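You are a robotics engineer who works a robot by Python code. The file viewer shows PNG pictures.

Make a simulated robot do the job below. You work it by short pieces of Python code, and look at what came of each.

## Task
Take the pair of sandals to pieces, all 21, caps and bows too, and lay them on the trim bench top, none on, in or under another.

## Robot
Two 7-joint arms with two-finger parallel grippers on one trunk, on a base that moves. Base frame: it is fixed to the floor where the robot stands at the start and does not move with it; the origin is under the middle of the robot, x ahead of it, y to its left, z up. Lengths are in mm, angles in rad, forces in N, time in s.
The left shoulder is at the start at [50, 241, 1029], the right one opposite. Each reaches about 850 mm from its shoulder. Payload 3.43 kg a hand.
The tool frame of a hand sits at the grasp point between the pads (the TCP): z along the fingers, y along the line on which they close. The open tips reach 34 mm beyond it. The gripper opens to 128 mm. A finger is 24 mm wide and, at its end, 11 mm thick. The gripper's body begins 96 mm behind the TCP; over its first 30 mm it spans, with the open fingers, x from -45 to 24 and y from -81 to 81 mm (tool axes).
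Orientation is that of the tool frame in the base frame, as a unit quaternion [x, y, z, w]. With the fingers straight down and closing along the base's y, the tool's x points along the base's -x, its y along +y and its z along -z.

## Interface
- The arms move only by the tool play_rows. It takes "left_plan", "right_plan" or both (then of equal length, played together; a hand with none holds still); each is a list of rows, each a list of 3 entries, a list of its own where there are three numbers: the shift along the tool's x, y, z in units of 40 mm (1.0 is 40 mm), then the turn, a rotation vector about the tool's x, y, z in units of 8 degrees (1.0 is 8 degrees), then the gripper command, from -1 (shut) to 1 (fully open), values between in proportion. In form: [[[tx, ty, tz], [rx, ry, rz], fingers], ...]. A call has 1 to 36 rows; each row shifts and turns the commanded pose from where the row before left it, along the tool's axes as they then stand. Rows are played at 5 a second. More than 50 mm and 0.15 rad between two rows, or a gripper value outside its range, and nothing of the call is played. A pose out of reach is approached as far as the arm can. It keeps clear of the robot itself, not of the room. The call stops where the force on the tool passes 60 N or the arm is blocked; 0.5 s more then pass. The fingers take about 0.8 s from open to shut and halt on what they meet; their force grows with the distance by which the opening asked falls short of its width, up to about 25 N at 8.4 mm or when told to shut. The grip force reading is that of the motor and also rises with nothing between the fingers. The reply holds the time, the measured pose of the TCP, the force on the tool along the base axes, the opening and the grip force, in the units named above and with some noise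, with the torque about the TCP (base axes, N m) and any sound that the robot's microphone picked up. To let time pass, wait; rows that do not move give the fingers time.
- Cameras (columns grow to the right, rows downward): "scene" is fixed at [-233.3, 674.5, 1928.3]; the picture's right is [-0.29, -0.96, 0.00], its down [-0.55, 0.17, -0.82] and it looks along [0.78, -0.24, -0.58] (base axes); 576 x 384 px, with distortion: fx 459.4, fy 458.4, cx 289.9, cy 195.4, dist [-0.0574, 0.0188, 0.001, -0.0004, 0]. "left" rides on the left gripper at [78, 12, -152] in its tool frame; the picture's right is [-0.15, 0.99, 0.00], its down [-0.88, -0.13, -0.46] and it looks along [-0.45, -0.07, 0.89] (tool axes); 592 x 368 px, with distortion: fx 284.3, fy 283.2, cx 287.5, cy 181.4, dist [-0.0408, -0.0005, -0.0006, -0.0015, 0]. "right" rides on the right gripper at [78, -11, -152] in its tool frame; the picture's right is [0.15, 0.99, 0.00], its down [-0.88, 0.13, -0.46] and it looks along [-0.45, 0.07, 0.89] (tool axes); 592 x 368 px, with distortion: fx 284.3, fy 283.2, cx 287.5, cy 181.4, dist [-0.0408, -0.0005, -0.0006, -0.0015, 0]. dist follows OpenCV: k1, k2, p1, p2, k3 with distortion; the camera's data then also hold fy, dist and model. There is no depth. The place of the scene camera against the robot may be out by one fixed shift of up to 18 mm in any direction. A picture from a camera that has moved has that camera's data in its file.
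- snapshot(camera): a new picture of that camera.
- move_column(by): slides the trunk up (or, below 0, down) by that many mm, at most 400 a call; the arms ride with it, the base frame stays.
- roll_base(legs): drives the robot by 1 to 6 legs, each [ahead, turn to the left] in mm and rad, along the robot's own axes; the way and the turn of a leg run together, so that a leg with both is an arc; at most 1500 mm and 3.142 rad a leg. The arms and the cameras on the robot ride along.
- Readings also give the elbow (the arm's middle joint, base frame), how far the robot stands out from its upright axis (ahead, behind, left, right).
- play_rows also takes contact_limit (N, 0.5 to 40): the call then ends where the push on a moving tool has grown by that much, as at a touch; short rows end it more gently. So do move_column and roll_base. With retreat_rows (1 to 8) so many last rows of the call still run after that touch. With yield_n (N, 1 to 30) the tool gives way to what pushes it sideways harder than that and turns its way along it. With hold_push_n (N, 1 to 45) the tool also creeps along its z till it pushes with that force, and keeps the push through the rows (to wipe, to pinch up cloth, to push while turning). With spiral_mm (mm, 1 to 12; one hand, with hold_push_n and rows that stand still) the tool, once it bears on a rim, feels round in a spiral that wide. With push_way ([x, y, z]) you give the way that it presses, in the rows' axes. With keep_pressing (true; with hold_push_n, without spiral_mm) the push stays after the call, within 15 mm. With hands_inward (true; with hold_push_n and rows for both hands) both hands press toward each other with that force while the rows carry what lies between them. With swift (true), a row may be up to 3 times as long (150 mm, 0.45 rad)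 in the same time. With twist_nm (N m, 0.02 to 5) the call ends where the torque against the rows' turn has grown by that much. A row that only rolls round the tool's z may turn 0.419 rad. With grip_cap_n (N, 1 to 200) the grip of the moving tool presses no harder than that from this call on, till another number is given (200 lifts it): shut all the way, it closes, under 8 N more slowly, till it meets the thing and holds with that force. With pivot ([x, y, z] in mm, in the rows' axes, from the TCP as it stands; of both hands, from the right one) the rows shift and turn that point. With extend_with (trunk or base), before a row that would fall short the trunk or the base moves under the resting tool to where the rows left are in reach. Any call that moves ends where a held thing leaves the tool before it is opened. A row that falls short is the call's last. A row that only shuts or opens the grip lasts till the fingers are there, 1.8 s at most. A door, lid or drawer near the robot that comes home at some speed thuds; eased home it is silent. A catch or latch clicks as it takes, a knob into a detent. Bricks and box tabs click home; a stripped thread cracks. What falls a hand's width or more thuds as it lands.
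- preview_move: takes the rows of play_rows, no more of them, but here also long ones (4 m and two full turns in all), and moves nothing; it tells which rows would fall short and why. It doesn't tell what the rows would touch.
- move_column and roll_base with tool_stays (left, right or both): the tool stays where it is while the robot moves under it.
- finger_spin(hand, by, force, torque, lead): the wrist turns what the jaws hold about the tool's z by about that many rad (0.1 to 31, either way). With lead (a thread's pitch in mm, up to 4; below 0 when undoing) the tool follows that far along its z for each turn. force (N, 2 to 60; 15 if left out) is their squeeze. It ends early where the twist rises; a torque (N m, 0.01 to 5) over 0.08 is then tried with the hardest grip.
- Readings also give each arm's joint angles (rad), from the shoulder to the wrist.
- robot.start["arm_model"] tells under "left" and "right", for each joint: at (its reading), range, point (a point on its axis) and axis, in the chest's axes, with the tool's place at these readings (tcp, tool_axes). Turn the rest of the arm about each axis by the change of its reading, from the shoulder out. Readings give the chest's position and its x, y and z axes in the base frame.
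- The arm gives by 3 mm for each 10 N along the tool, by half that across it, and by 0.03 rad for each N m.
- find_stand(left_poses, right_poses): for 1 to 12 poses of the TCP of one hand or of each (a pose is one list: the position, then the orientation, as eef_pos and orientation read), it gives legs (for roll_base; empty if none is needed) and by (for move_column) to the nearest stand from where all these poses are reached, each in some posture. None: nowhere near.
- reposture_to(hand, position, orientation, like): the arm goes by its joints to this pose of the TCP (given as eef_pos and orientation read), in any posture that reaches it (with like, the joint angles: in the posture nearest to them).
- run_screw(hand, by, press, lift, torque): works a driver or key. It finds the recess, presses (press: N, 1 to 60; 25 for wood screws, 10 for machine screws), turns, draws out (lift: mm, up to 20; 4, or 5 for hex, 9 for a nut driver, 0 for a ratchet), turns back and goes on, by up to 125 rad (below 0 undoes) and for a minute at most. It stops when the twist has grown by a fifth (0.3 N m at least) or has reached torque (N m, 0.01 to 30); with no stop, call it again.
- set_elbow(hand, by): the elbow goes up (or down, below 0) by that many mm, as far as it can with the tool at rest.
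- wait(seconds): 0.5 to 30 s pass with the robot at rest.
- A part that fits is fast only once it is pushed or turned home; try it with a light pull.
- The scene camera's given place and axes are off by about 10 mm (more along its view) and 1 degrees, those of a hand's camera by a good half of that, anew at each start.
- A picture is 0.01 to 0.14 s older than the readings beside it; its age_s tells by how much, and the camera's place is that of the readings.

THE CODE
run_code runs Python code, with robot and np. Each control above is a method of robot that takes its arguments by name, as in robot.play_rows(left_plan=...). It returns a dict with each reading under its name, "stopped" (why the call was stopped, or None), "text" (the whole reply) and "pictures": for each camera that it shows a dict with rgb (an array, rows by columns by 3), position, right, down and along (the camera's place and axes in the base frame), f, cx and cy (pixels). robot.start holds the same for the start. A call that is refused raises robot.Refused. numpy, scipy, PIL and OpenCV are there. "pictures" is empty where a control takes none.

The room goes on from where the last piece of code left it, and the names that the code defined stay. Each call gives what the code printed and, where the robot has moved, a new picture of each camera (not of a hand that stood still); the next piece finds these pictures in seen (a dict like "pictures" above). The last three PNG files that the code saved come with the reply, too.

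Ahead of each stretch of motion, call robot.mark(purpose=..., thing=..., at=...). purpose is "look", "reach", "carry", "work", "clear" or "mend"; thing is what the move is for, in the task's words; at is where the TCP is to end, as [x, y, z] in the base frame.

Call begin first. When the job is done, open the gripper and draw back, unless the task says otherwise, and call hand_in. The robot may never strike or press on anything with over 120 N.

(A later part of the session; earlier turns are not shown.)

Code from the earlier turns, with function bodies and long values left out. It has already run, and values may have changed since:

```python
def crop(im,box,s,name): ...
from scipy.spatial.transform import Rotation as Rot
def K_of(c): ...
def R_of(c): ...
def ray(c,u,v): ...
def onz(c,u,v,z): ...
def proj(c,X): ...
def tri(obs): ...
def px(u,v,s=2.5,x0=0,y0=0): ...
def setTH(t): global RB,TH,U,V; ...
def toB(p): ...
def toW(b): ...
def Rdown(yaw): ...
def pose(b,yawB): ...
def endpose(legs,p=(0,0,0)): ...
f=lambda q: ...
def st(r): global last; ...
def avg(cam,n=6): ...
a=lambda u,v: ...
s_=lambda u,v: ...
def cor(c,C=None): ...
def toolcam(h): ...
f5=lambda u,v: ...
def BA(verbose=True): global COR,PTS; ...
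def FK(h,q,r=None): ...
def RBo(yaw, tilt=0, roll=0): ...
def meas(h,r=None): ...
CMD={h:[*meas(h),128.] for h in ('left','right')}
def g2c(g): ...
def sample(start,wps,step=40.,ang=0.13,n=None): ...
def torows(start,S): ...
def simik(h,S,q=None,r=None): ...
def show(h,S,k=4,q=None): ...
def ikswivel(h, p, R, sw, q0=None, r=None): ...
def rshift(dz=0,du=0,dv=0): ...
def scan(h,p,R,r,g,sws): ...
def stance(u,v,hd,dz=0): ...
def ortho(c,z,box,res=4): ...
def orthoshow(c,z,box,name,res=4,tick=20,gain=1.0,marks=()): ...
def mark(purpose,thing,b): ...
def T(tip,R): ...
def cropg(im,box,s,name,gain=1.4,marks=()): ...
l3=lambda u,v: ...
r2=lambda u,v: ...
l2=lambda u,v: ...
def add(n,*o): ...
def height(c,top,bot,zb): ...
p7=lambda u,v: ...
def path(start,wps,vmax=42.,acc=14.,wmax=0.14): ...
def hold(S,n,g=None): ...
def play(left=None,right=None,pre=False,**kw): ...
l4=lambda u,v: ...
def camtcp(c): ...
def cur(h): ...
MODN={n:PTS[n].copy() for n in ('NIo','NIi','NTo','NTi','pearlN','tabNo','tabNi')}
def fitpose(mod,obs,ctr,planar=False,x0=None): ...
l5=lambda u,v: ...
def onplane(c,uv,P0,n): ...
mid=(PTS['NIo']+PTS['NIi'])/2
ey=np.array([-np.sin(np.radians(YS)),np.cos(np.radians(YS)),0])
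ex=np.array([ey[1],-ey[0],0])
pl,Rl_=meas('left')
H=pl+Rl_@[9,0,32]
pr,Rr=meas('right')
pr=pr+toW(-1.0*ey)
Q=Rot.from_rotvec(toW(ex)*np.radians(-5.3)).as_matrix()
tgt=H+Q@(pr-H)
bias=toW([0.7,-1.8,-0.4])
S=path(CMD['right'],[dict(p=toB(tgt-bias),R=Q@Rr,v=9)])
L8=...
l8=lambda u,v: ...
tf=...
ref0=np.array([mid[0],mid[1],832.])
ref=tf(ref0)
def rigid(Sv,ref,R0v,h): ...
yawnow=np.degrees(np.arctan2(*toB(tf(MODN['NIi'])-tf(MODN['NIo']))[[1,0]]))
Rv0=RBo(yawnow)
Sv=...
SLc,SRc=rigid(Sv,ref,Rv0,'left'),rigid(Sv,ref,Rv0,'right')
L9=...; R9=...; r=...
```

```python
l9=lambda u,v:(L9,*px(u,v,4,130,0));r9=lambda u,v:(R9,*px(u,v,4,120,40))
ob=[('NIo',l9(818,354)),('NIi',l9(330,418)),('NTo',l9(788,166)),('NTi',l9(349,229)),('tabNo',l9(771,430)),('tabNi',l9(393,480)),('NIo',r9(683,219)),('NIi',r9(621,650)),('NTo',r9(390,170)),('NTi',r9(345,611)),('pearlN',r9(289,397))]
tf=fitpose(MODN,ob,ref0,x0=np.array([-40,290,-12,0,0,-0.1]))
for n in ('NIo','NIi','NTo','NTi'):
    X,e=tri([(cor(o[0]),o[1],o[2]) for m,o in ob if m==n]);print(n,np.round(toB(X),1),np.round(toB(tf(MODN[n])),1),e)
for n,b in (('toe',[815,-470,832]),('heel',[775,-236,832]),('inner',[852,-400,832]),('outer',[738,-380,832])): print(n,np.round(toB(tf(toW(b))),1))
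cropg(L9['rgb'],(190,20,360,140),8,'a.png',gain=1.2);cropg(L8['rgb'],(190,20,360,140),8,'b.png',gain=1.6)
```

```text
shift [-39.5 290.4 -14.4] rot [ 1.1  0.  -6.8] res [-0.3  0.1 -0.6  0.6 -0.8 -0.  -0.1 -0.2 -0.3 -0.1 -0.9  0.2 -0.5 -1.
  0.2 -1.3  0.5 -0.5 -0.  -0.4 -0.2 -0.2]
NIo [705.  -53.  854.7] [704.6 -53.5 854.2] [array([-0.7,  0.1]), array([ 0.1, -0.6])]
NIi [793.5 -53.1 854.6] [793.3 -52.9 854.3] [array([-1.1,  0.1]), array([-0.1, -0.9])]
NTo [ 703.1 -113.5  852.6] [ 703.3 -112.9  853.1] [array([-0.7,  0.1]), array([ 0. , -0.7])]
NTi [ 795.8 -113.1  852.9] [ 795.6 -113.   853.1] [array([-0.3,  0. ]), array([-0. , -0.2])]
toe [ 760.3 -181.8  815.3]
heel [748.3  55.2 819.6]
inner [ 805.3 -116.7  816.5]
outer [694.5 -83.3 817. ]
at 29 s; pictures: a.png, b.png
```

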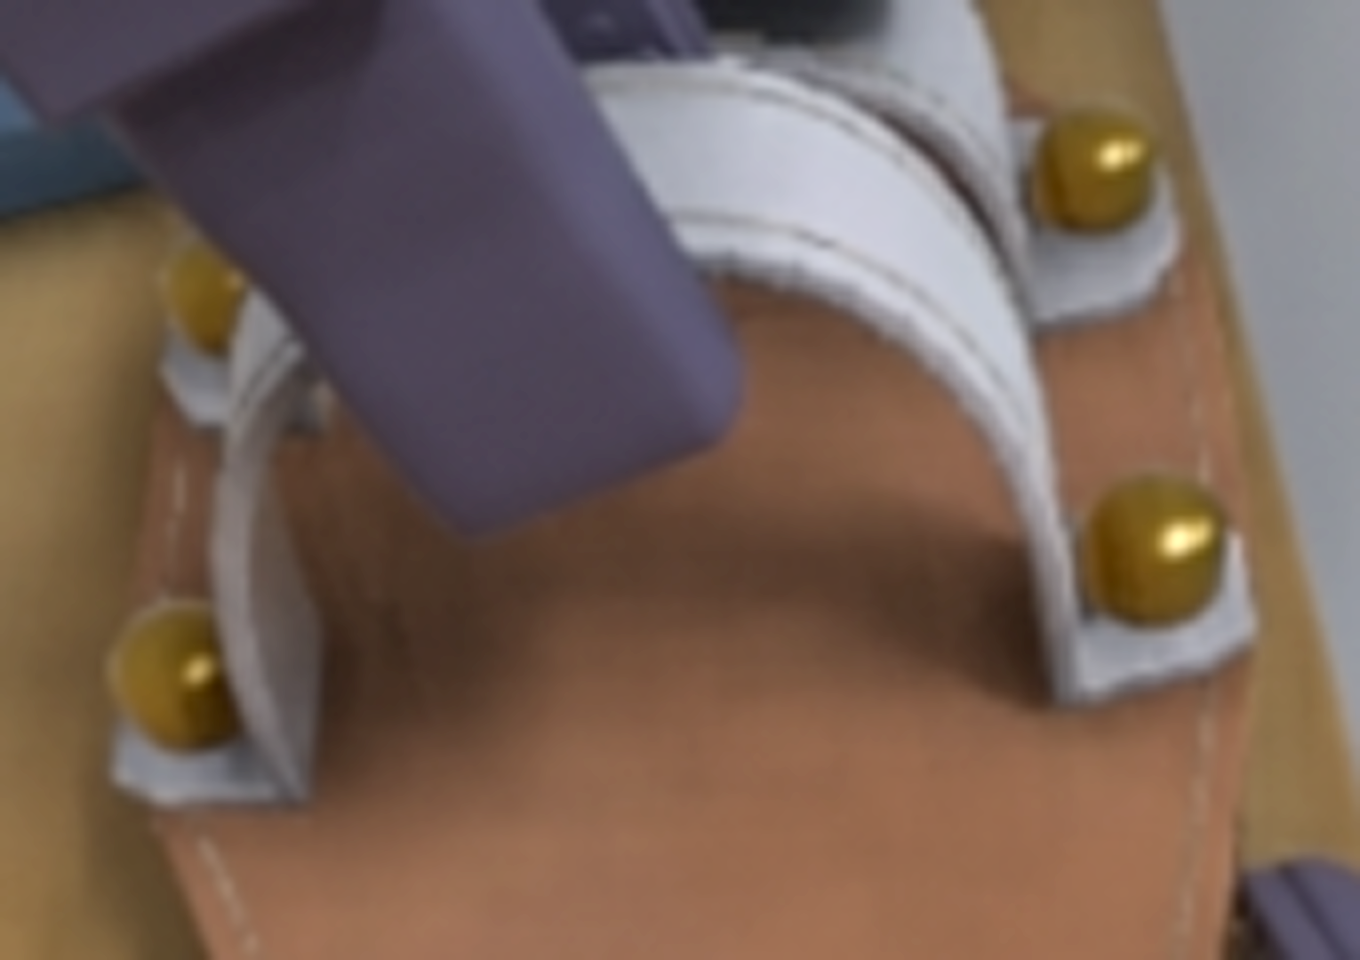

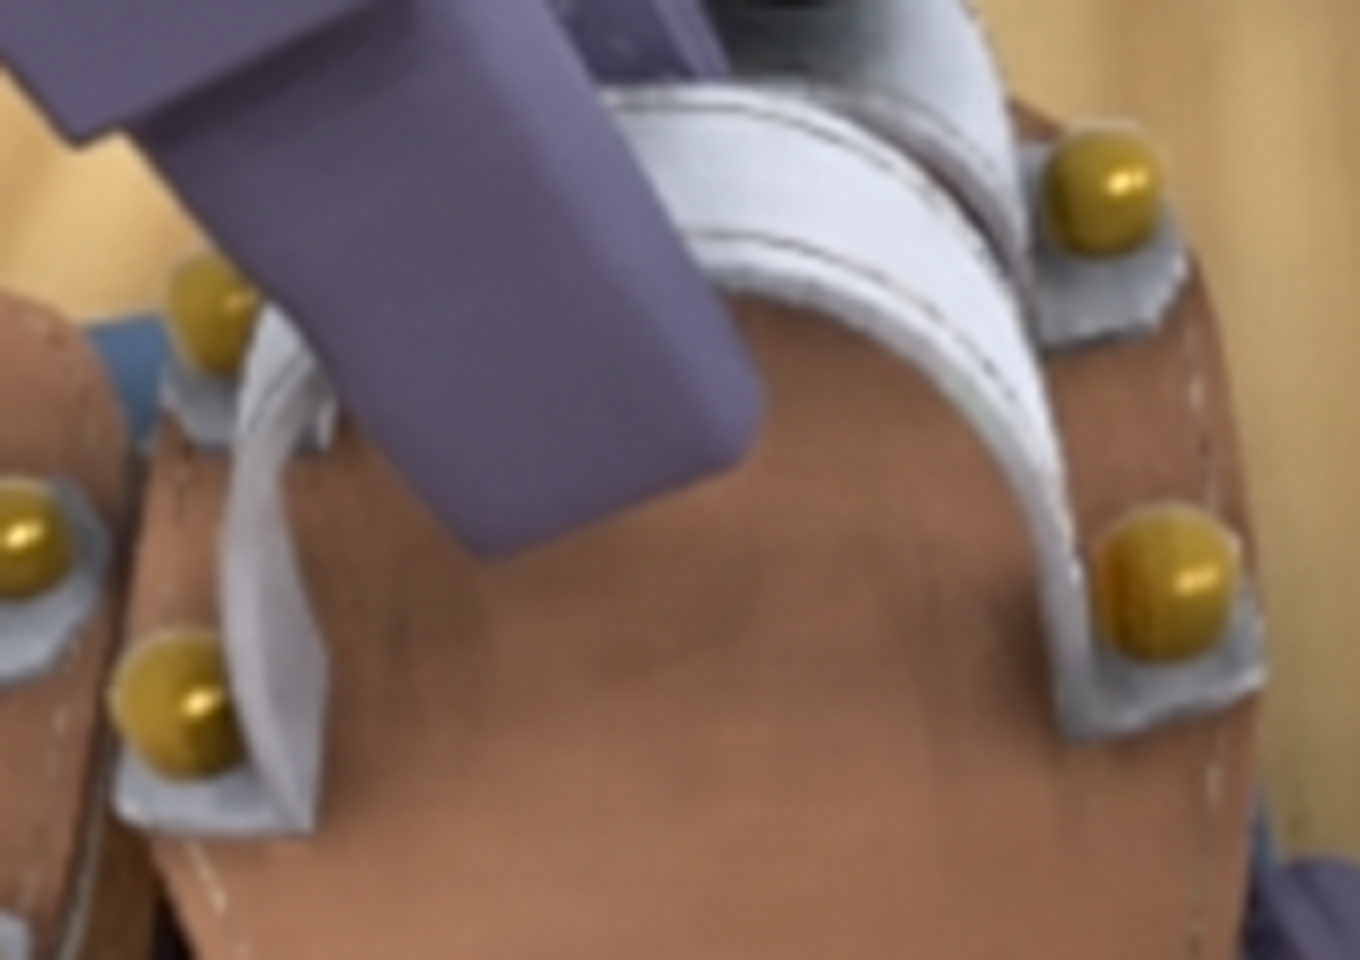

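```python
RH0=RBo(-90,60,180);RD=RBo(0.3)
CMD['left']=[meas('left')[0]-toW([0,1,0]),meas('left')[1],0.];CMD['right']=[meas('right')[0]+toW([0,1,0]),meas('right')[1],0.]
pL,pR=cur('left'),cur('right')
S0L=[(CMD['left'][0],CMD['left'][1],106.)]*3;S0R=[(CMD['right'][0],CMD['right'][1],38.)]*3
hL=np.array([748,-35.5,853.5])
SL=path(S0L[-1],[dict(p=T([745,-24,861],RH0),R=RH0,r=6,v=14),dict(p=T(hL+[0,3,8],RH0),g=36,v=5),dict(p=T(hL+[0,0,3],RH0),v=4)])
SR=path(S0R[-1],[dict(p=pR+[3,2,28],r=14,v=16),dict(p=T([749.5,-112,916],RD),R=RD,g=54)])
mark('reach','bow of near sandal',T([749.5,-112,916],RD))
if play(left=S0L+SL,right=S0R+SR,pre=True):
    r=play(left=S0L+SL,right=S0R+SR)
    r=play(left=path(CMD['left'],[dict(p=cur('left')-[0,0,9],v=1.5)]),contact_limit=10)
    L10=avg('left',4);R10=avg('right',4);cropg(L10['rgb'],(170,0,400,200),5.5,'a.png',gain=1.2);cropg(R10['rgb'],(170,40,450,260),5,'b.png',gain=1.2)
```

```text
9 rows: every row is in reach
t 33.7 stopped None
  left B [749.2  -8.2 875.5] z [-0.007 -0.865 -0.501] y [-1.     0.007  0.002] F [-0.2 -0.5  0.4] gap 36.2 gf 0.1 elb [570. 435. 982.] q [1.161, 1.201, -1.236, 2.22, -0.983, 0.801, -0.881]
  right B [ 751.5 -112.4  950.3] z [ 0.     0.011 -1.   ] y [-0.007  1.     0.011] F [-0.1  0.  -0.5] gap 57.3 gf 0.1 elb [ 647. -389. 1256.] q [2.452, 0.25, -2.009, 1.831, -0.752, 1.269, -1.89]
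    left err [ 1.2 -2.1  2. ] rot [ 0.06  0.13 -0.41] T [-0.01 -0.01  0.02]
    right err [ 2.  -0.4  0.3] rot [ 0.62 -0.02  0.07] T [-0.02  0.02  0.  ]
    ["left joints allow a turn about the tool's z of: [2.269, -4.538]", "right joints allow a turn about the tool's z of: [5.585, -1.396]", 'heard: snap, snap', 'stops so far: 1']
t 35.2 stopped stopped in row 5 (left hand): the force on the tool changed by as much as was asked; the commanded pose now lies on the row's line, as far along as the tool got
  left B [748.3  -8.3 877.1] z [-0.005 -0.869 -0.495] y [-1.     0.006  0.001] F [ 0.4 -1.2  1.5] gap 36.2 gf 0.1 elb [567. 437. 983.] q [1.152, 1.204, -1.23, 2.22, -0.976, 0.798, -0.89]
  right B [ 751.4 -112.5  950.4] z [ 0.002  0.01  -1.   ] y [-0.007  1.     0.01 ] F [-0.1  0.2  0.9] gap 54.5 gf 0.1 elb [ 647. -389. 1256.] q [2.452, 0.25, -2.009, 1.831, -0.752, 1.271, -1.89]
    left err [ 0.3 -2.2 12.6] rot [-0.34  0.04 -0.33] T [-0.06  0.    0.02]
    ["left joints allow a turn about the tool's z of: [2.269, -4.538]", 'stops so far: 1', "stopped in row 5 (left hand): the force on the tool changed by as much as was asked; the commanded pose now lies on the row's line, as far along as the tool got"]
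at 35 s; pictures: scene, right, left, a.png, b.png
```

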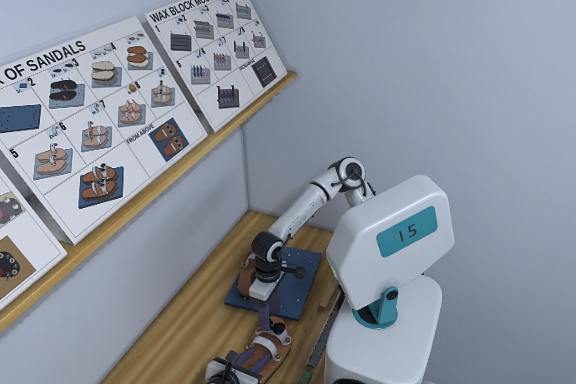

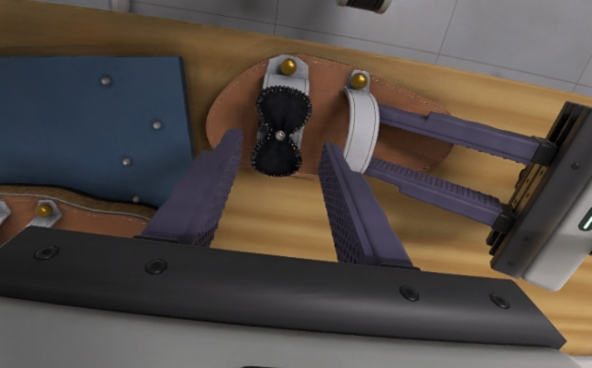

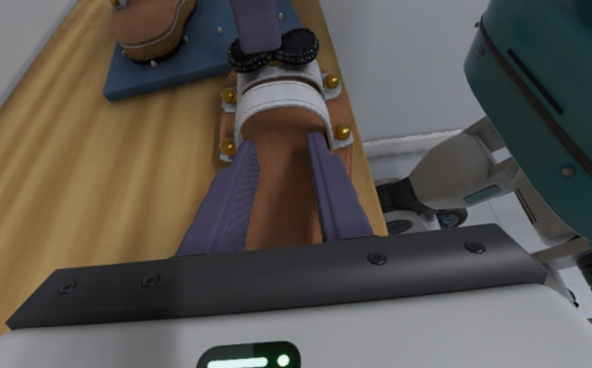

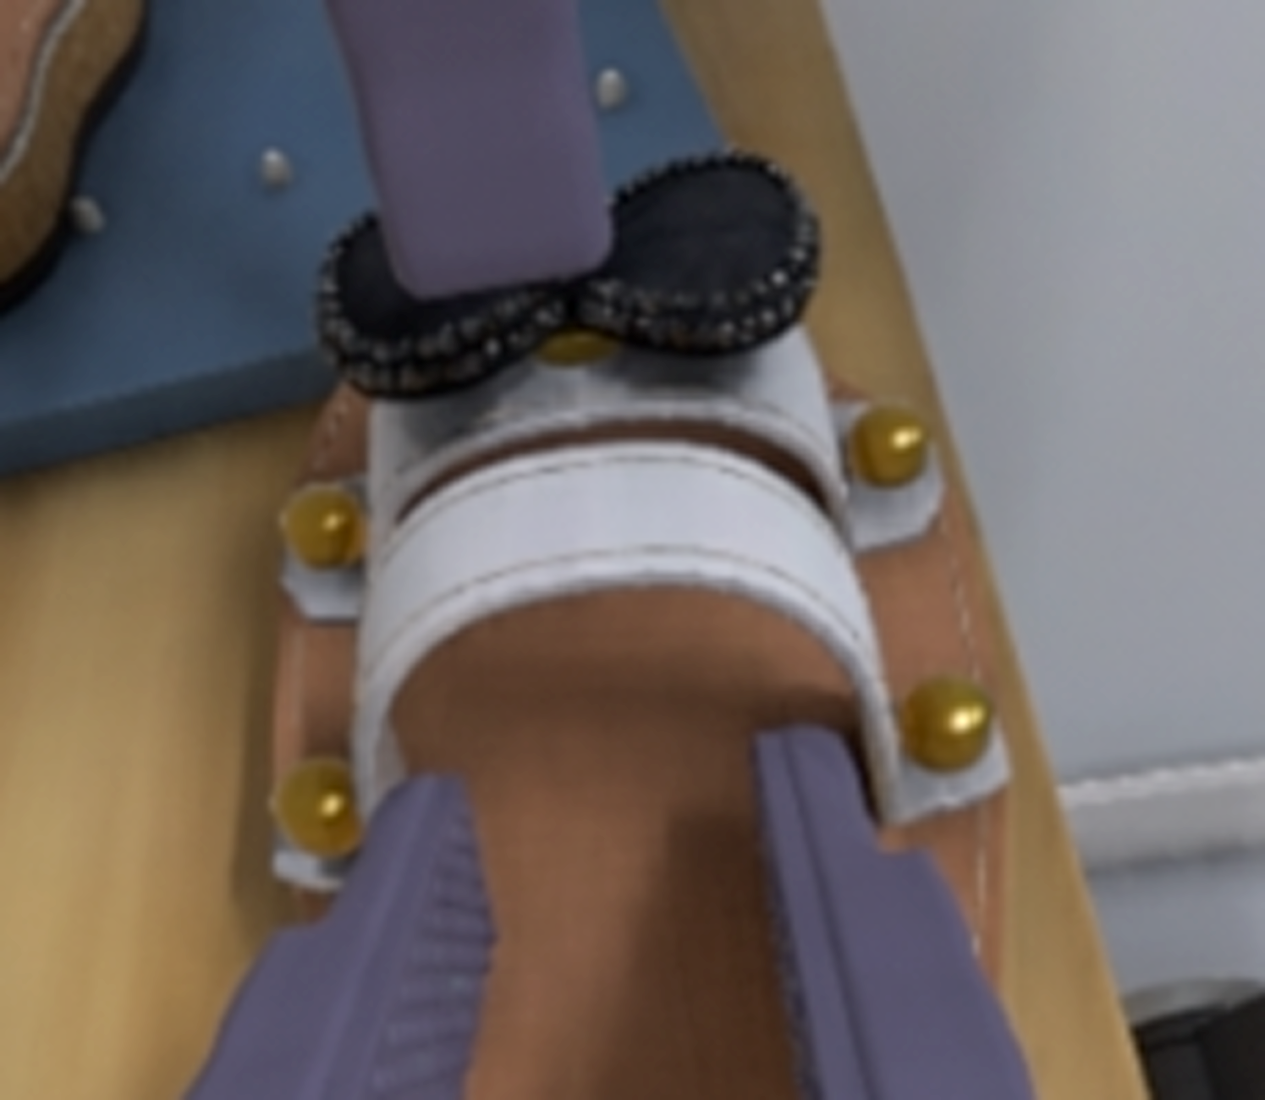

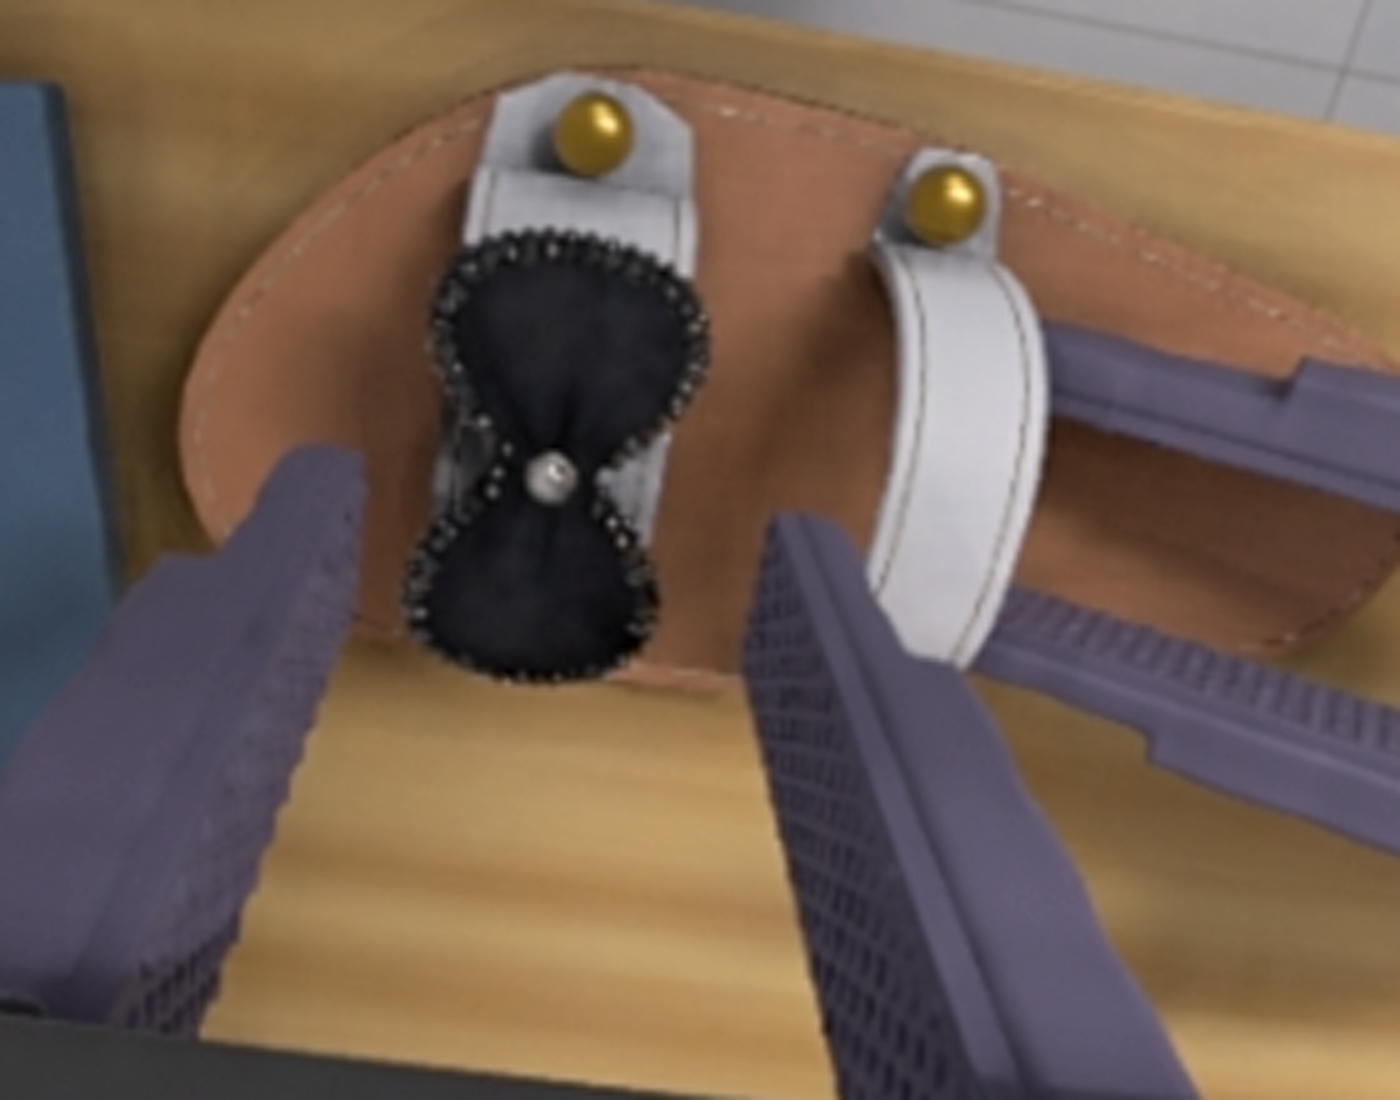

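```python
l10=lambda u,v:(cor(L10),*px(u,v,5.5,170,0));r10=lambda u,v:(cor(R10),*px(u,v,5,170,40))
for n,o in (('NIo',[l10(947,724),r10(944,206)]),('NTo',[l10(889,447),r10(593,134)])):
    X,e=tri(o);print(n,np.round(toB(X),1),e)
zc=853.5
for n,o in (('NIo',r10(944,206)),('NTo',r10(593,134)),('NIo',l10(947,724)),('NTo',l10(889,447)),('NIi',l10(324,805)),('NTi',l10(326,527))): print(n,np.round(toB(onz(*o,zc)),1))
print('pearl',np.round(toB(onz(*r10(551,477),892)),1))
def onv(o,v): return toB(onplane(o[0],o[1:],toW([0,v,0]),V))
print('toe strap rear edge top,bottom',onv(l10(620,400),-113+15),onv(l10(620,420),-113+15))
print('bow lobe rear top,bottom',onv(l10(700,285),-113+19),onv(l10(705,355),-113+19))
print('instep rear top',onv(l10(655,560),-53+11))
orthoshow(cor(R10),888,(690,810,-175,-25),'a.png',8,tick=10,gain=1.5)
# right finger in the left picture
pr,Rr=meas('right');print([np.round((proj(cor(L10),pr+Rr@[x,27+y,34])[0]-[170,0]+.5)*5.5) for x in(-11.5,11.5) for y in (0,11)])
```

```text
NIo [705.4 -53.5 855.4] [array([-1.6, -0.1]), array([ 0.7, -1.3])]
NTo [ 703.4 -112.7  855.1] [array([-1.1, -0. ]), array([ 0.4, -1. ])]
NIo [706.7 -53.3 853.5]
NTo [ 704.4 -112.9  853.5]
NIo [703.9 -54.9 853.5]
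NTo [ 702.3 -114.4  853.5]
NIi [791.9 -56.  853.5]
NTi [ 793.9 -115.4  853.5]
pearl [ 750.5 -113.1  892. ]
toe strap rear edge top,bottom [742.78569711 -98.         881.54245206] [743.24203203 -98.         878.26361965]
bow lobe rear top,bottom [730.12870973 -94.         899.78526106] [730.45549181 -94.         889.44254708]
instep rear top [739.93143486 -42.         901.55759341]
[array([418., 243.]), array([418., 297.]), array([612., 212.]), array([618., 264.])]
at 35 s; pictures: a.png
```

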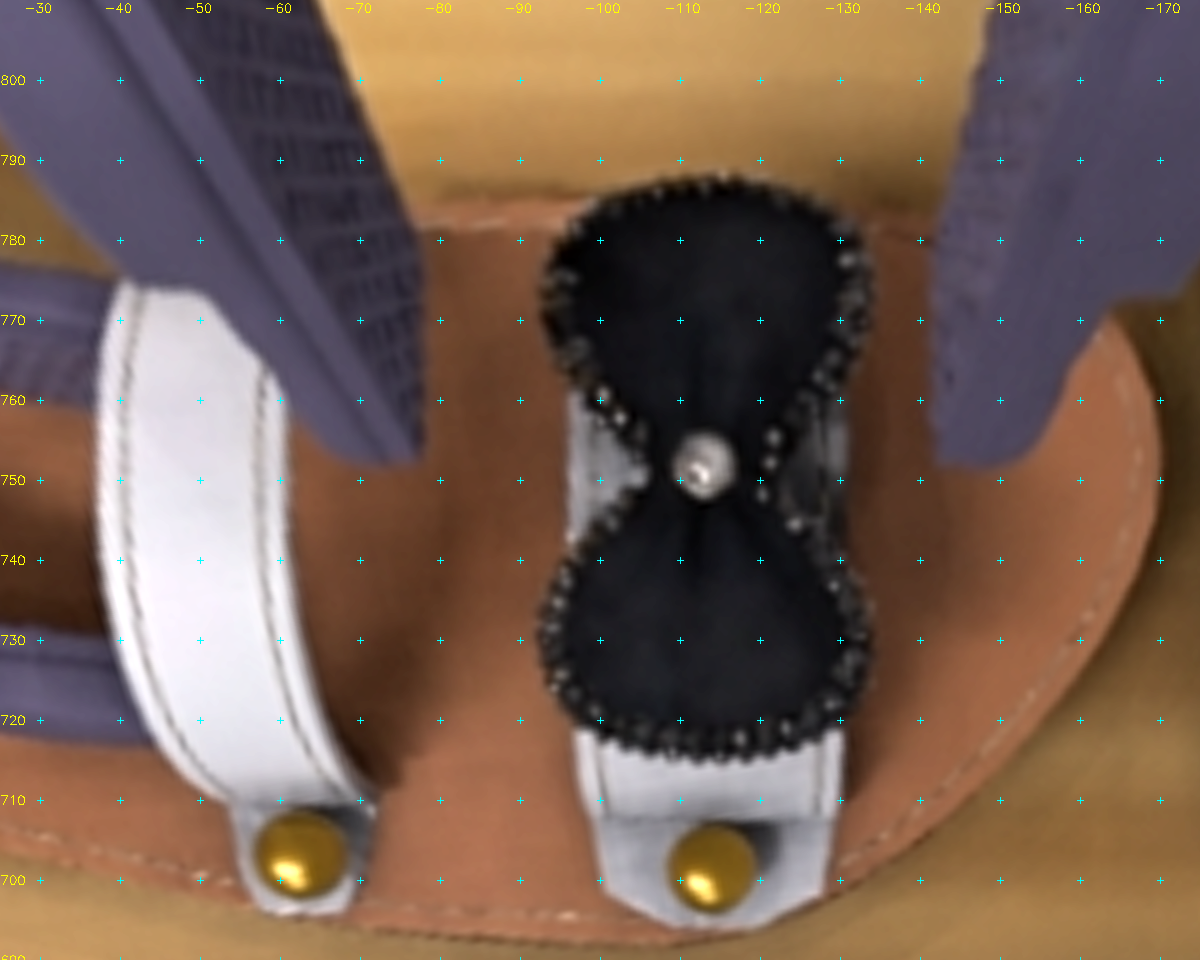

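```python
def rebase(h): CMD[h]=[*meas(h),CMD[h][2]]
rebase('right');rebase('left')
SR=path(CMD['right'],[dict(p=T([750.3,-113.2,886.5],RD),R=RD,g=52,v=14)])
SL=path(CMD['left'],[dict(p=cur('left')-[0,0,5.5],v=2)])
mark('reach','bow of near sandal',toB(SR[-1][0]))
r=play(left=SL+hold(SL,3),right=SR)
L11=avg('left',4);R11=avg('right',4);cropg(L11['rgb'],(190,0,380,160),6.5,'a.png',gain=1.5);cropg(R11['rgb'],(190,60,400,230),6,'b.png',gain=1.3)
```

```text
t 36.7 stopped None
  left B [747.1  -8.5 875.3] z [-0.004 -0.875 -0.483] y [-1.     0.006 -0.003] F [ 0.2  0.7 12.3] gap 36.2 gf 0.1 elb [565. 437. 979.] q [1.136, 1.211, -1.227, 2.222, -0.965, 0.785, -0.911]
  right B [ 751.  -112.8  920.5] z [-0.003 -0.003 -1.   ] y [-0.005  1.    -0.003] F [0.7 0.3 0.6] gap 52.5 gf 0.1 elb [ 660. -380. 1250.] q [2.407, 0.229, -2.037, 1.868, -0.801, 1.21, -1.857]
    left err [-1.2 -0.3  3.7] rot [-0.75 -0.18 -0.04] T [-0.29  0.05  0.01]
    right err [0.7 0.4 0. ] rot [-0.16  0.2  -0.03] T [-0.01  0.03  0.  ]
    ["left joints allow a turn about the tool's z of: [2.269, -4.538]", "right joints allow a turn about the tool's z of: [5.411, -1.396]", 'stops so far: 1']
at 37 s; pictures: scene, right, a.png, b.png
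```

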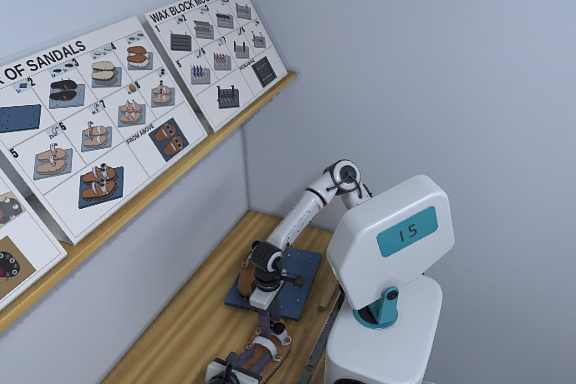

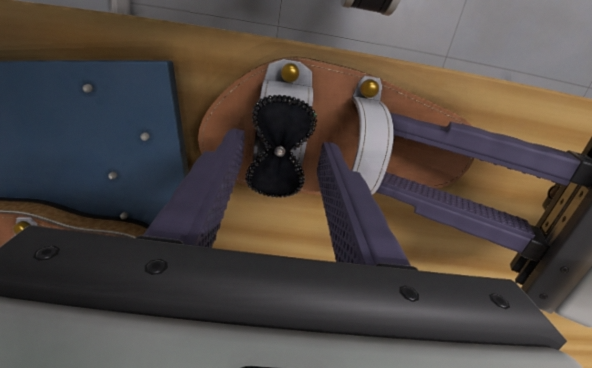

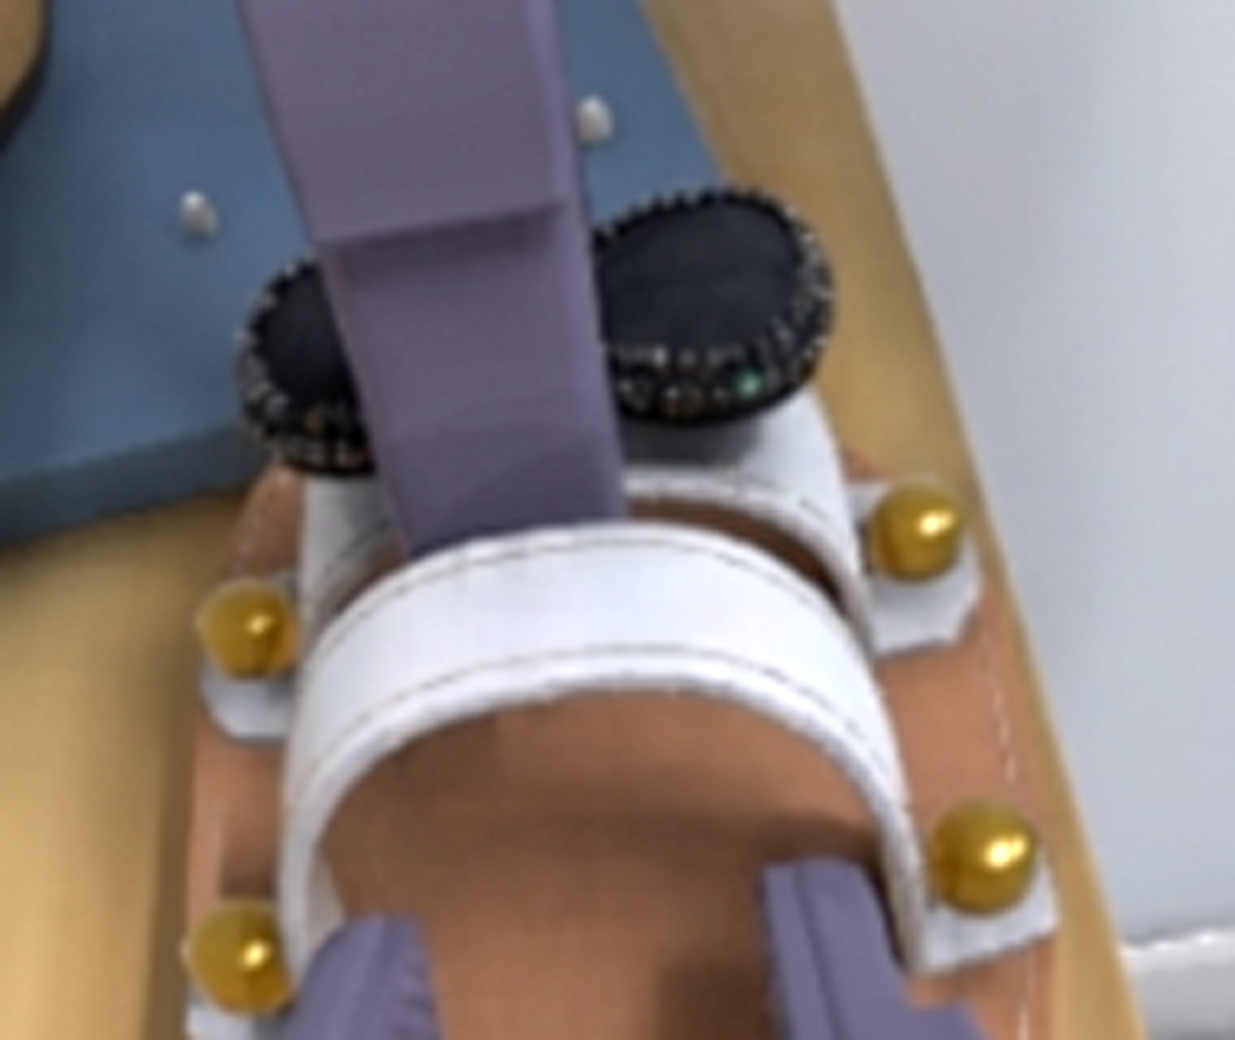

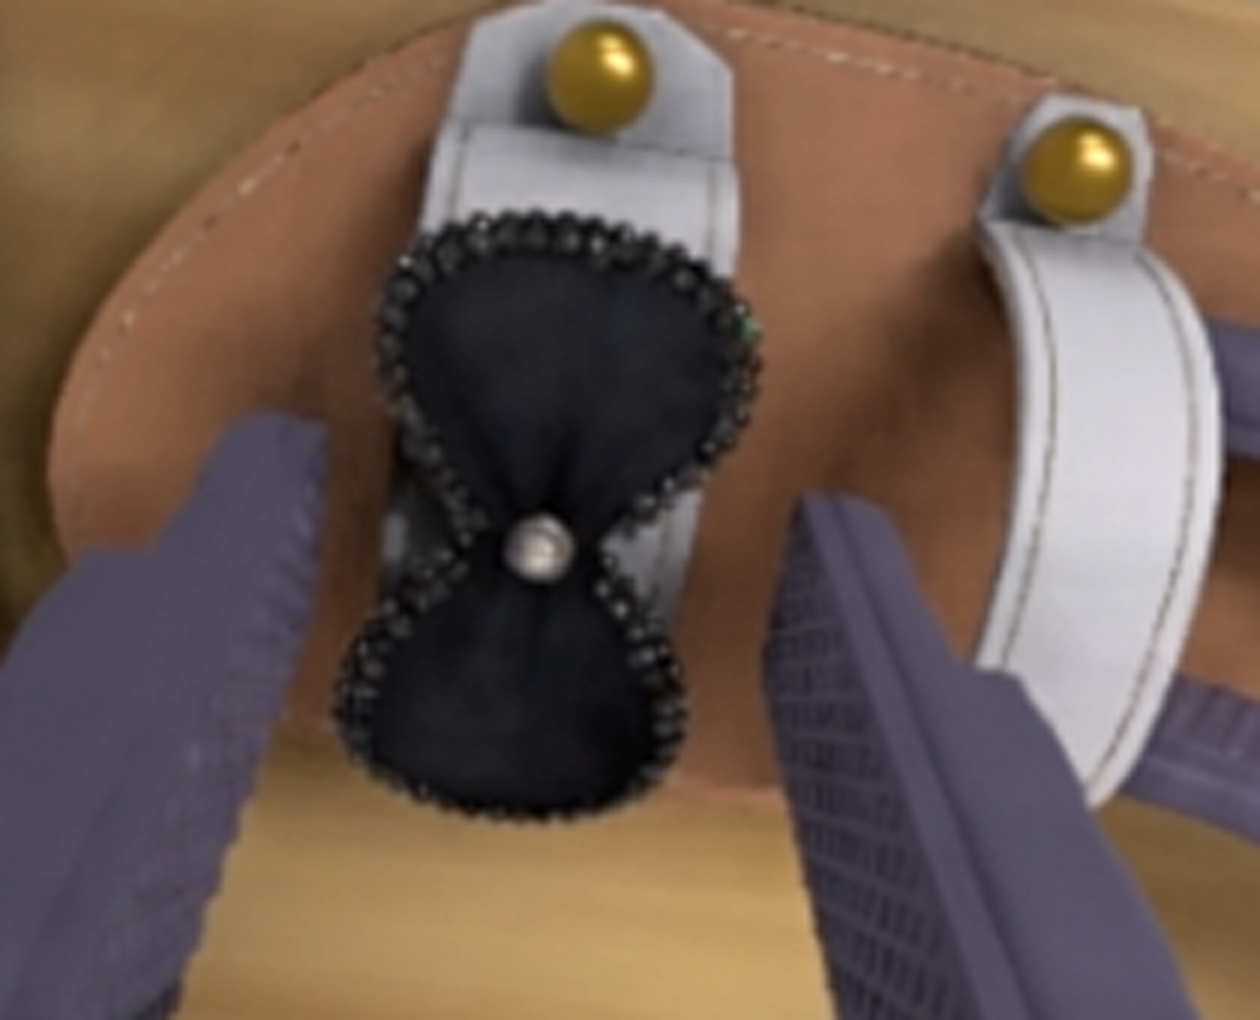

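```python
def shut(h,n=3,g=0.): return [(CMD[h][0],CMD[h][1],g)]*n
mark('work','bow of near sandal',cur('right')+[0,0,18])
S=shut('right',4);S+=path(S[-1],[dict(p=cur('right')+[0,0,7],v=3),dict(p=cur('right')+[0,0,20],v=8)])
r=play(right=S)
L12=avg('left',3);cropg(L12['rgb'],(190,0,380,160),6,'a.png',gain=1.5)
```

```text
t 39.7 stopped None
  left B [747.2  -8.6 875.3] z [-0.002 -0.875 -0.484] y [-1.     0.004 -0.003] F [ 0.2 -0.4 11.9] gap 36.2 gf 0.1 elb [565. 437. 979.] q [1.138, 1.211, -1.227, 2.222, -0.965, 0.785, -0.911]
  right B [ 750.8 -112.6  941.2] z [-0.001 -0.002 -1.   ] y [-0.005  1.    -0.002] F [-0.  -0.4 -0.1] gap 35.2 gf 24.9 elb [ 651. -383. 1257.] q [2.443, 0.236, -2.021, 1.841, -0.761, 1.255, -1.881]
    right err [0.5 0.6 0.7] rot [-0.1   0.05 -0.03] T [-0.   -0.01  0.02]
    ["right joints allow a turn about the tool's z of: [5.411, -1.396]", 'heard: pop', 'stops so far: 1']
at 40 s; pictures: scene, right, a.png
```

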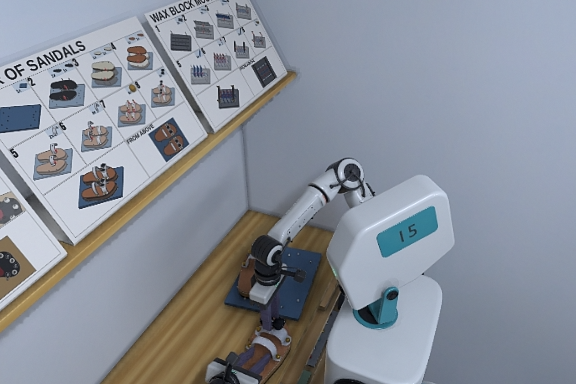

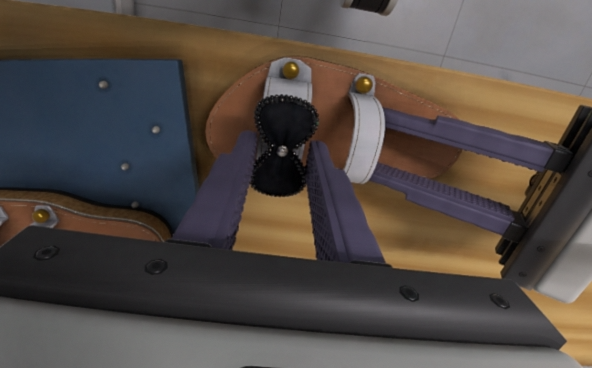

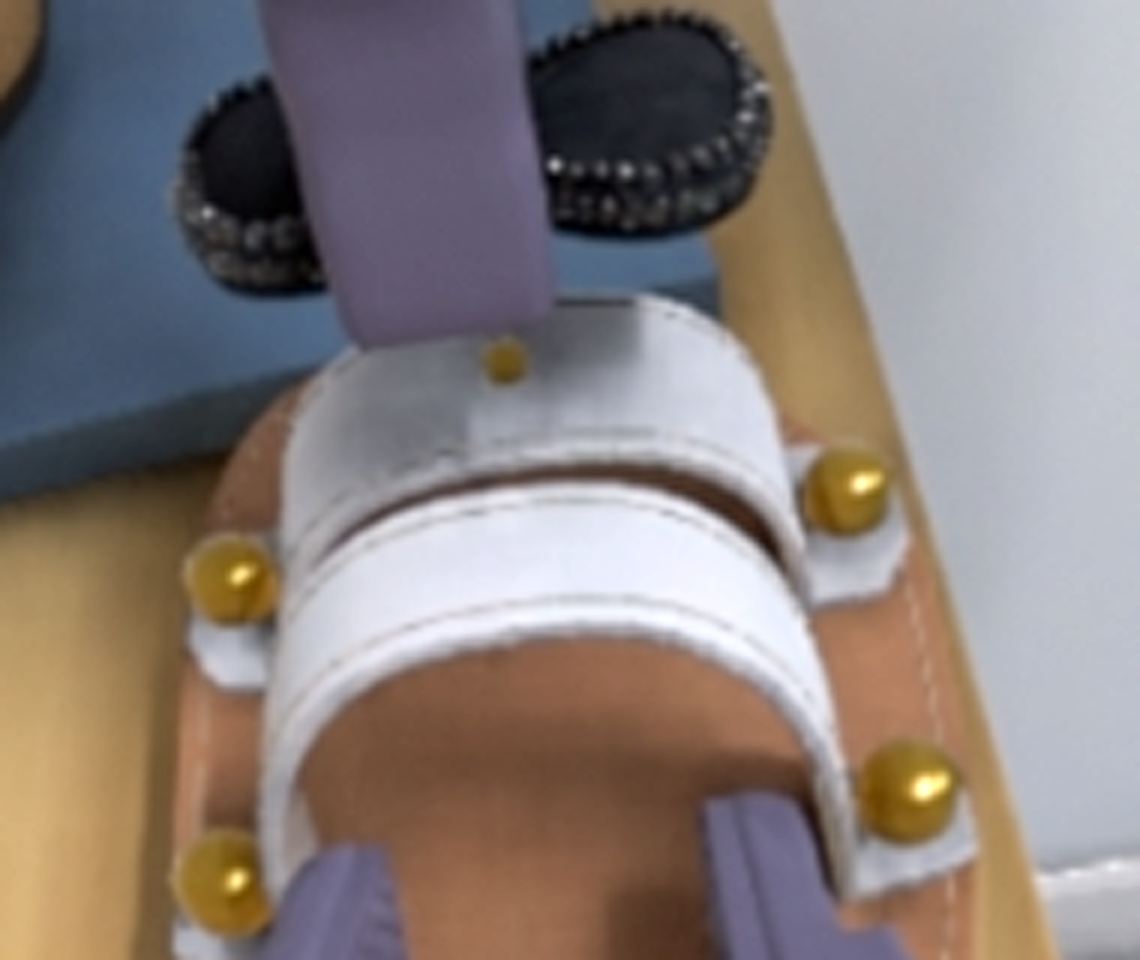

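```python
Rp=RBo(-8)
pb=np.array([1018,-345,0.])
S=path(CMD['right'],[dict(p=cur('right')+[10,-8,18],r=25),dict(p=pb+[0,0,955],R=Rp,r=70),dict(p=pb+[0,0,834+30],v=25)])
show('right',S,4);print([np.round(toB(s[0])-[0,0,34]).tolist() for s in S])
if play(right=S,pre=True):
    mark('carry','bow of near sandal',pb+[0,0,859])
    r=play(right=S);print(r['stands out'])
    if r['stopped'] is None:
        r=play(right=path(CMD['right'],[dict(p=cur('right')-[0,0,11],v=2.5)]),contact_limit=3)
    R12=avg('right',4);cropg(R12['rgb'],(120,0,460,260),4,'a.png',gain=1.3)
```

```text
3 [ 832. -183.  958.] [ 2.38  0.37 -2.11  1.65 -0.83  1.38 -2.11] 0.0 [ 658. -425. 1236.]
   7 [ 950. -286.  956.] [ 2.21  0.4  -2.2   1.17 -0.9   1.52 -2.47] 0.0 [ 689. -435. 1194.]
   11 [1015. -342.  916.] [ 2.01  0.33 -2.22  0.77 -0.93  1.55 -2.71] 0.0 [ 723. -414. 1145.]
   14 [1018. -345.  864.] [ 1.94  0.35 -2.24  0.83 -0.95  1.45 -2.69] 0.1 [ 728. -422. 1125.]
[[757.0, -119.0, 916.0], [774.0, -133.0, 924.0], [802.0, -157.0, 924.0], [832.0, -183.0, 924.0], [861.0, -209.0, 923.0], [891.0, -235.0, 923.0], [921.0, -260.0, 922.0], [950.0, -286.0, 922.0], [979.0, -311.0, 920.0], [999.0, -328.0, 910.0], [1009.0, -337.0, 898.0], [1015.0, -342.0, 882.0], [1018.0, -345.0, 863.0], [1018.0, -345.0, 841.0], [1018.0, -345.0, 830.0]]
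15 rows: every row is in reach
t 43.0 stopped None
  left B [747.2  -8.6 875.3] z [-0.005 -0.875 -0.485] y [-1.     0.007 -0.002] F [-0.5  0.5 11.6] gap 36.2 gf 0.1 elb [564. 437. 982.] q [1.134, 1.211, -1.229, 2.222, -0.967, 0.784, -0.915]
  right B [1018.5 -344.9  863.8] z [-0.001 -0.002 -1.   ] y [ 0.138  0.99  -0.002] F [-0.4  0.3  0.2] gap 35.2 gf 25.1 elb [ 731. -429. 1114.] q [1.892, 0.38, -2.1, 0.824, -1.08, 1.494, -2.66]
    right err [ 0.5  0.1 -0.2] rot [-0.1   0.05  0.1 ] T [-0.02 -0.01  0.01]
    ["right joints allow a turn about the tool's z of: [5.76, -0.349]", 'stops so far: 1']
[667.0, 280.0, 590.0, 411.0]
t 44.5 stopped stopped in row 5 (right hand): the force on the tool changed by as much as was asked; the commanded pose now lies on the row's line, as far along as the tool got
  left B [748.8  -7.4 877.4] z [-0.004 -0.875 -0.483] y [-1.     0.006 -0.003] F [-0.6 -0.7  0.5] gap 36.2 gf 0.1 elb [564. 437. 982.] q [1.133, 1.211, -1.225, 2.22, -0.965, 0.785, -0.916]
  right B [1018.8 -343.4  856.9] z [-0.004 -0.003 -1.   ] y [ 0.138  0.99  -0.003] F [-0.4  0.3  0.3] gap 35.1 gf 25.2 elb [ 731. -428. 1111.] q [1.88, 0.382, -2.098, 0.826, -1.086, 1.485, -2.658]
    right err [0.8 1.6 3.9] rot [-0.15  0.21  0.1 ] T [ 0.01 -0.02  0.02]
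    ["right joints allow a turn about the tool's z of: [5.76, -0.349]", 'stops so far: 1', "stopped in row 5 (right hand): the force on the tool changed by as much as was asked; the commanded pose now lies on the row's line, as far along as the tool got"]
at 45 s; pictures: scene, right, a.png
```

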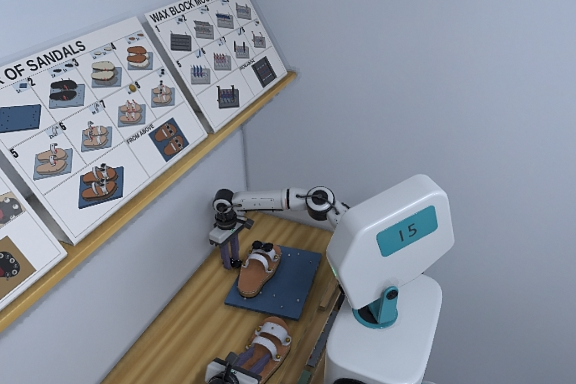

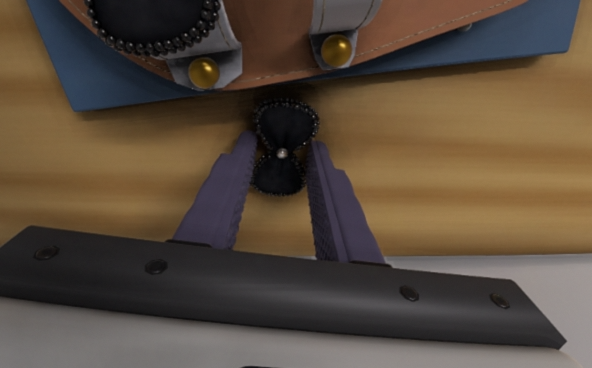

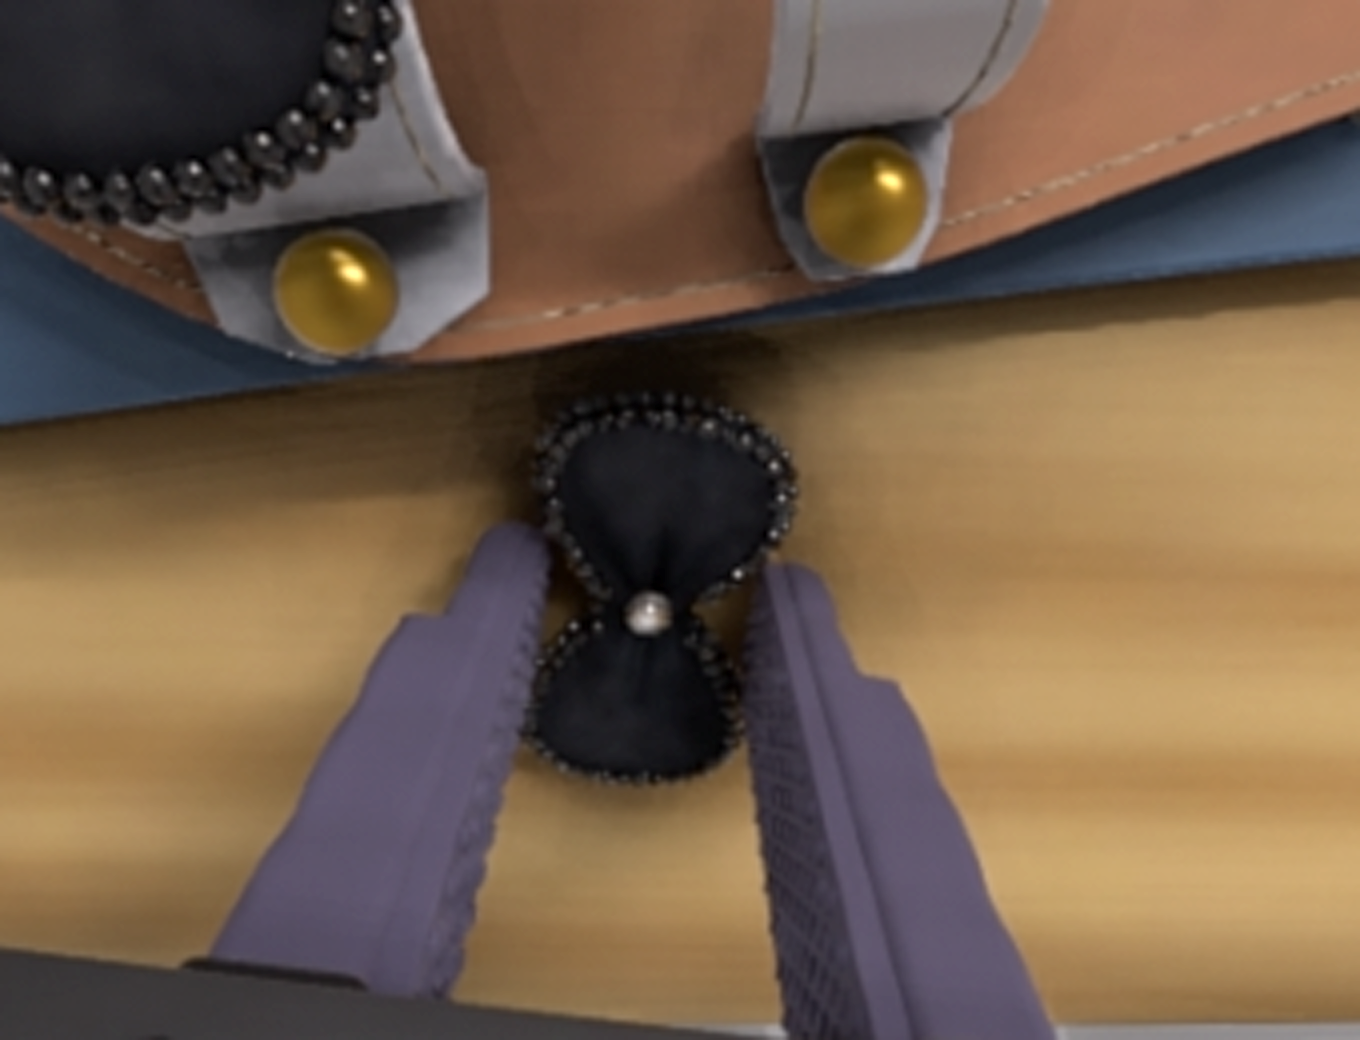

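```python
r11=lambda u,v:(cor(R11),*px(u,v,6,190,60));l11=lambda u,v:(cor(L11),*px(u,v,6.5,190,0))
for n,a_,b_ in (('NTo',r11(600,76),l11(916,532)),('NIo',r11(1078,170),l11(983,857))):
    X,e=tri([a_,b_]);print(n,np.round(toB(X),1),e,np.round(toB(onz(*a_,854.5)),1))
cTo=toB(onz(*r11(600,76),854.5));cIo=toB(onz(*r11(1078,170),854.5))
print([np.round(toB(onz(*o,854.5)),1) for o in (l11(916,532),l11(983,857),l11(249,629),l11(240,955))])
CAP={'To':cTo,'Io':cIo,'Ti':cTo+[92.3,-0.6,0],'Ii':cIo+[88.4,-0.6,0]}
RD=RBo(0)
rebase('left');rebase('right')
def overcap(k,z): return np.array([CAP[k][0]+(8 if k[1]=='i' else -8),CAP[k][1],z+34])
S=shut('right',3,50.)
S+=path(S[-1],[dict(p=cur('right')+[0,0,98],r=70),dict(p=overcap('Ti',925),R=RD,g=23,r=50),dict(p=overcap('Ti',872),v=30),dict(p=overcap('Ti',854),v=10)])
SL=path(CMD['left'],[dict(p=cur('left')-[0,0,4],v=2)])
print([np.round(toB(s[0])-[0,0,34]).tolist() for s in S])
mark('reach','cap of near sandal',toB(S[-1][0]))
r=play(right=S,left=SL)
L13=avg('left',4);R13=avg('right',4);cropg(L13['rgb'],(180,20,380,170),6.5,'a.png',gain=1.5);cropg(R13['rgb'],(220,70,360,200),8,'b.png',gain=1.3)
```

```text
NTo [ 703.  -112.5  854.8] [array([ 0.5, -1.4]), array([-1.2, -0.1])] [ 704.  -112.7  854.5]
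NIo [704.8 -52.8 855.9] [array([ 0.7, -1.3]), array([-1.3, -0.1])] [705.9 -52.6 854.5]
[array([ 701.9, -112.5,  854.5]), array([703.6, -53.8, 854.5]), array([ 792.8, -113.4,  854.5]), array([791.3, -54.8, 854.5])]
[[1019.0, -343.0, 823.0], [1019.0, -343.0, 823.0], [1019.0, -343.0, 823.0], [1019.0, -343.0, 838.0], [1018.0, -343.0, 866.0], [1011.0, -335.0, 897.0], [995.0, -318.0, 915.0], [970.0, -292.0, 922.0], [942.0, -261.0, 922.0], [913.0, -230.0, 923.0], [885.0, -200.0, 923.0], [856.0, -169.0, 924.0], [829.0, -139.0, 923.0], [812.0, -122.0, 911.0], [806.0, -115.0, 892.0], [804.0, -113.0, 874.0], [804.0, -113.0, 863.0], [804.0, -113.0, 854.0]]
t 48.5 stopped None
  left B [748.3  -8.4 875.7] z [-0.    -0.881 -0.474] y [-1.     0.002 -0.004] F [-0.2  0.9 10.9] gap 36.2 gf 0.1 elb [563. 438. 979.] q [1.121, 1.213, -1.225, 2.22, -0.956, 0.773, -0.932]
  right B [ 803.8 -113.3  887.4] z [ 0.005  0.006 -1.   ] y [0.002 1.    0.006] F [ 0.4  0.4 -0.2] gap 22.9 gf 0.1 elb [ 702. -385. 1202.] q [2.187, 0.246, -1.986, 1.733, -0.998, 1.272, -1.866]
    left err [-0.5 -1.   2.3] rot [-0.61 -0.11  0.22] T [-0.29  0.06  0.01]
    right err [-0.5 -0.  -0.6] rot [ 0.37 -0.29 -0.14] T [0.01 0.01 0.03]
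    ["left joints allow a turn about the tool's z of: [2.269, -4.712]", "right joints allow a turn about the tool's z of: [5.411, -1.222]", 'stops so far: 1']
at 49 s; pictures: scene, right, a.png, b.png
```

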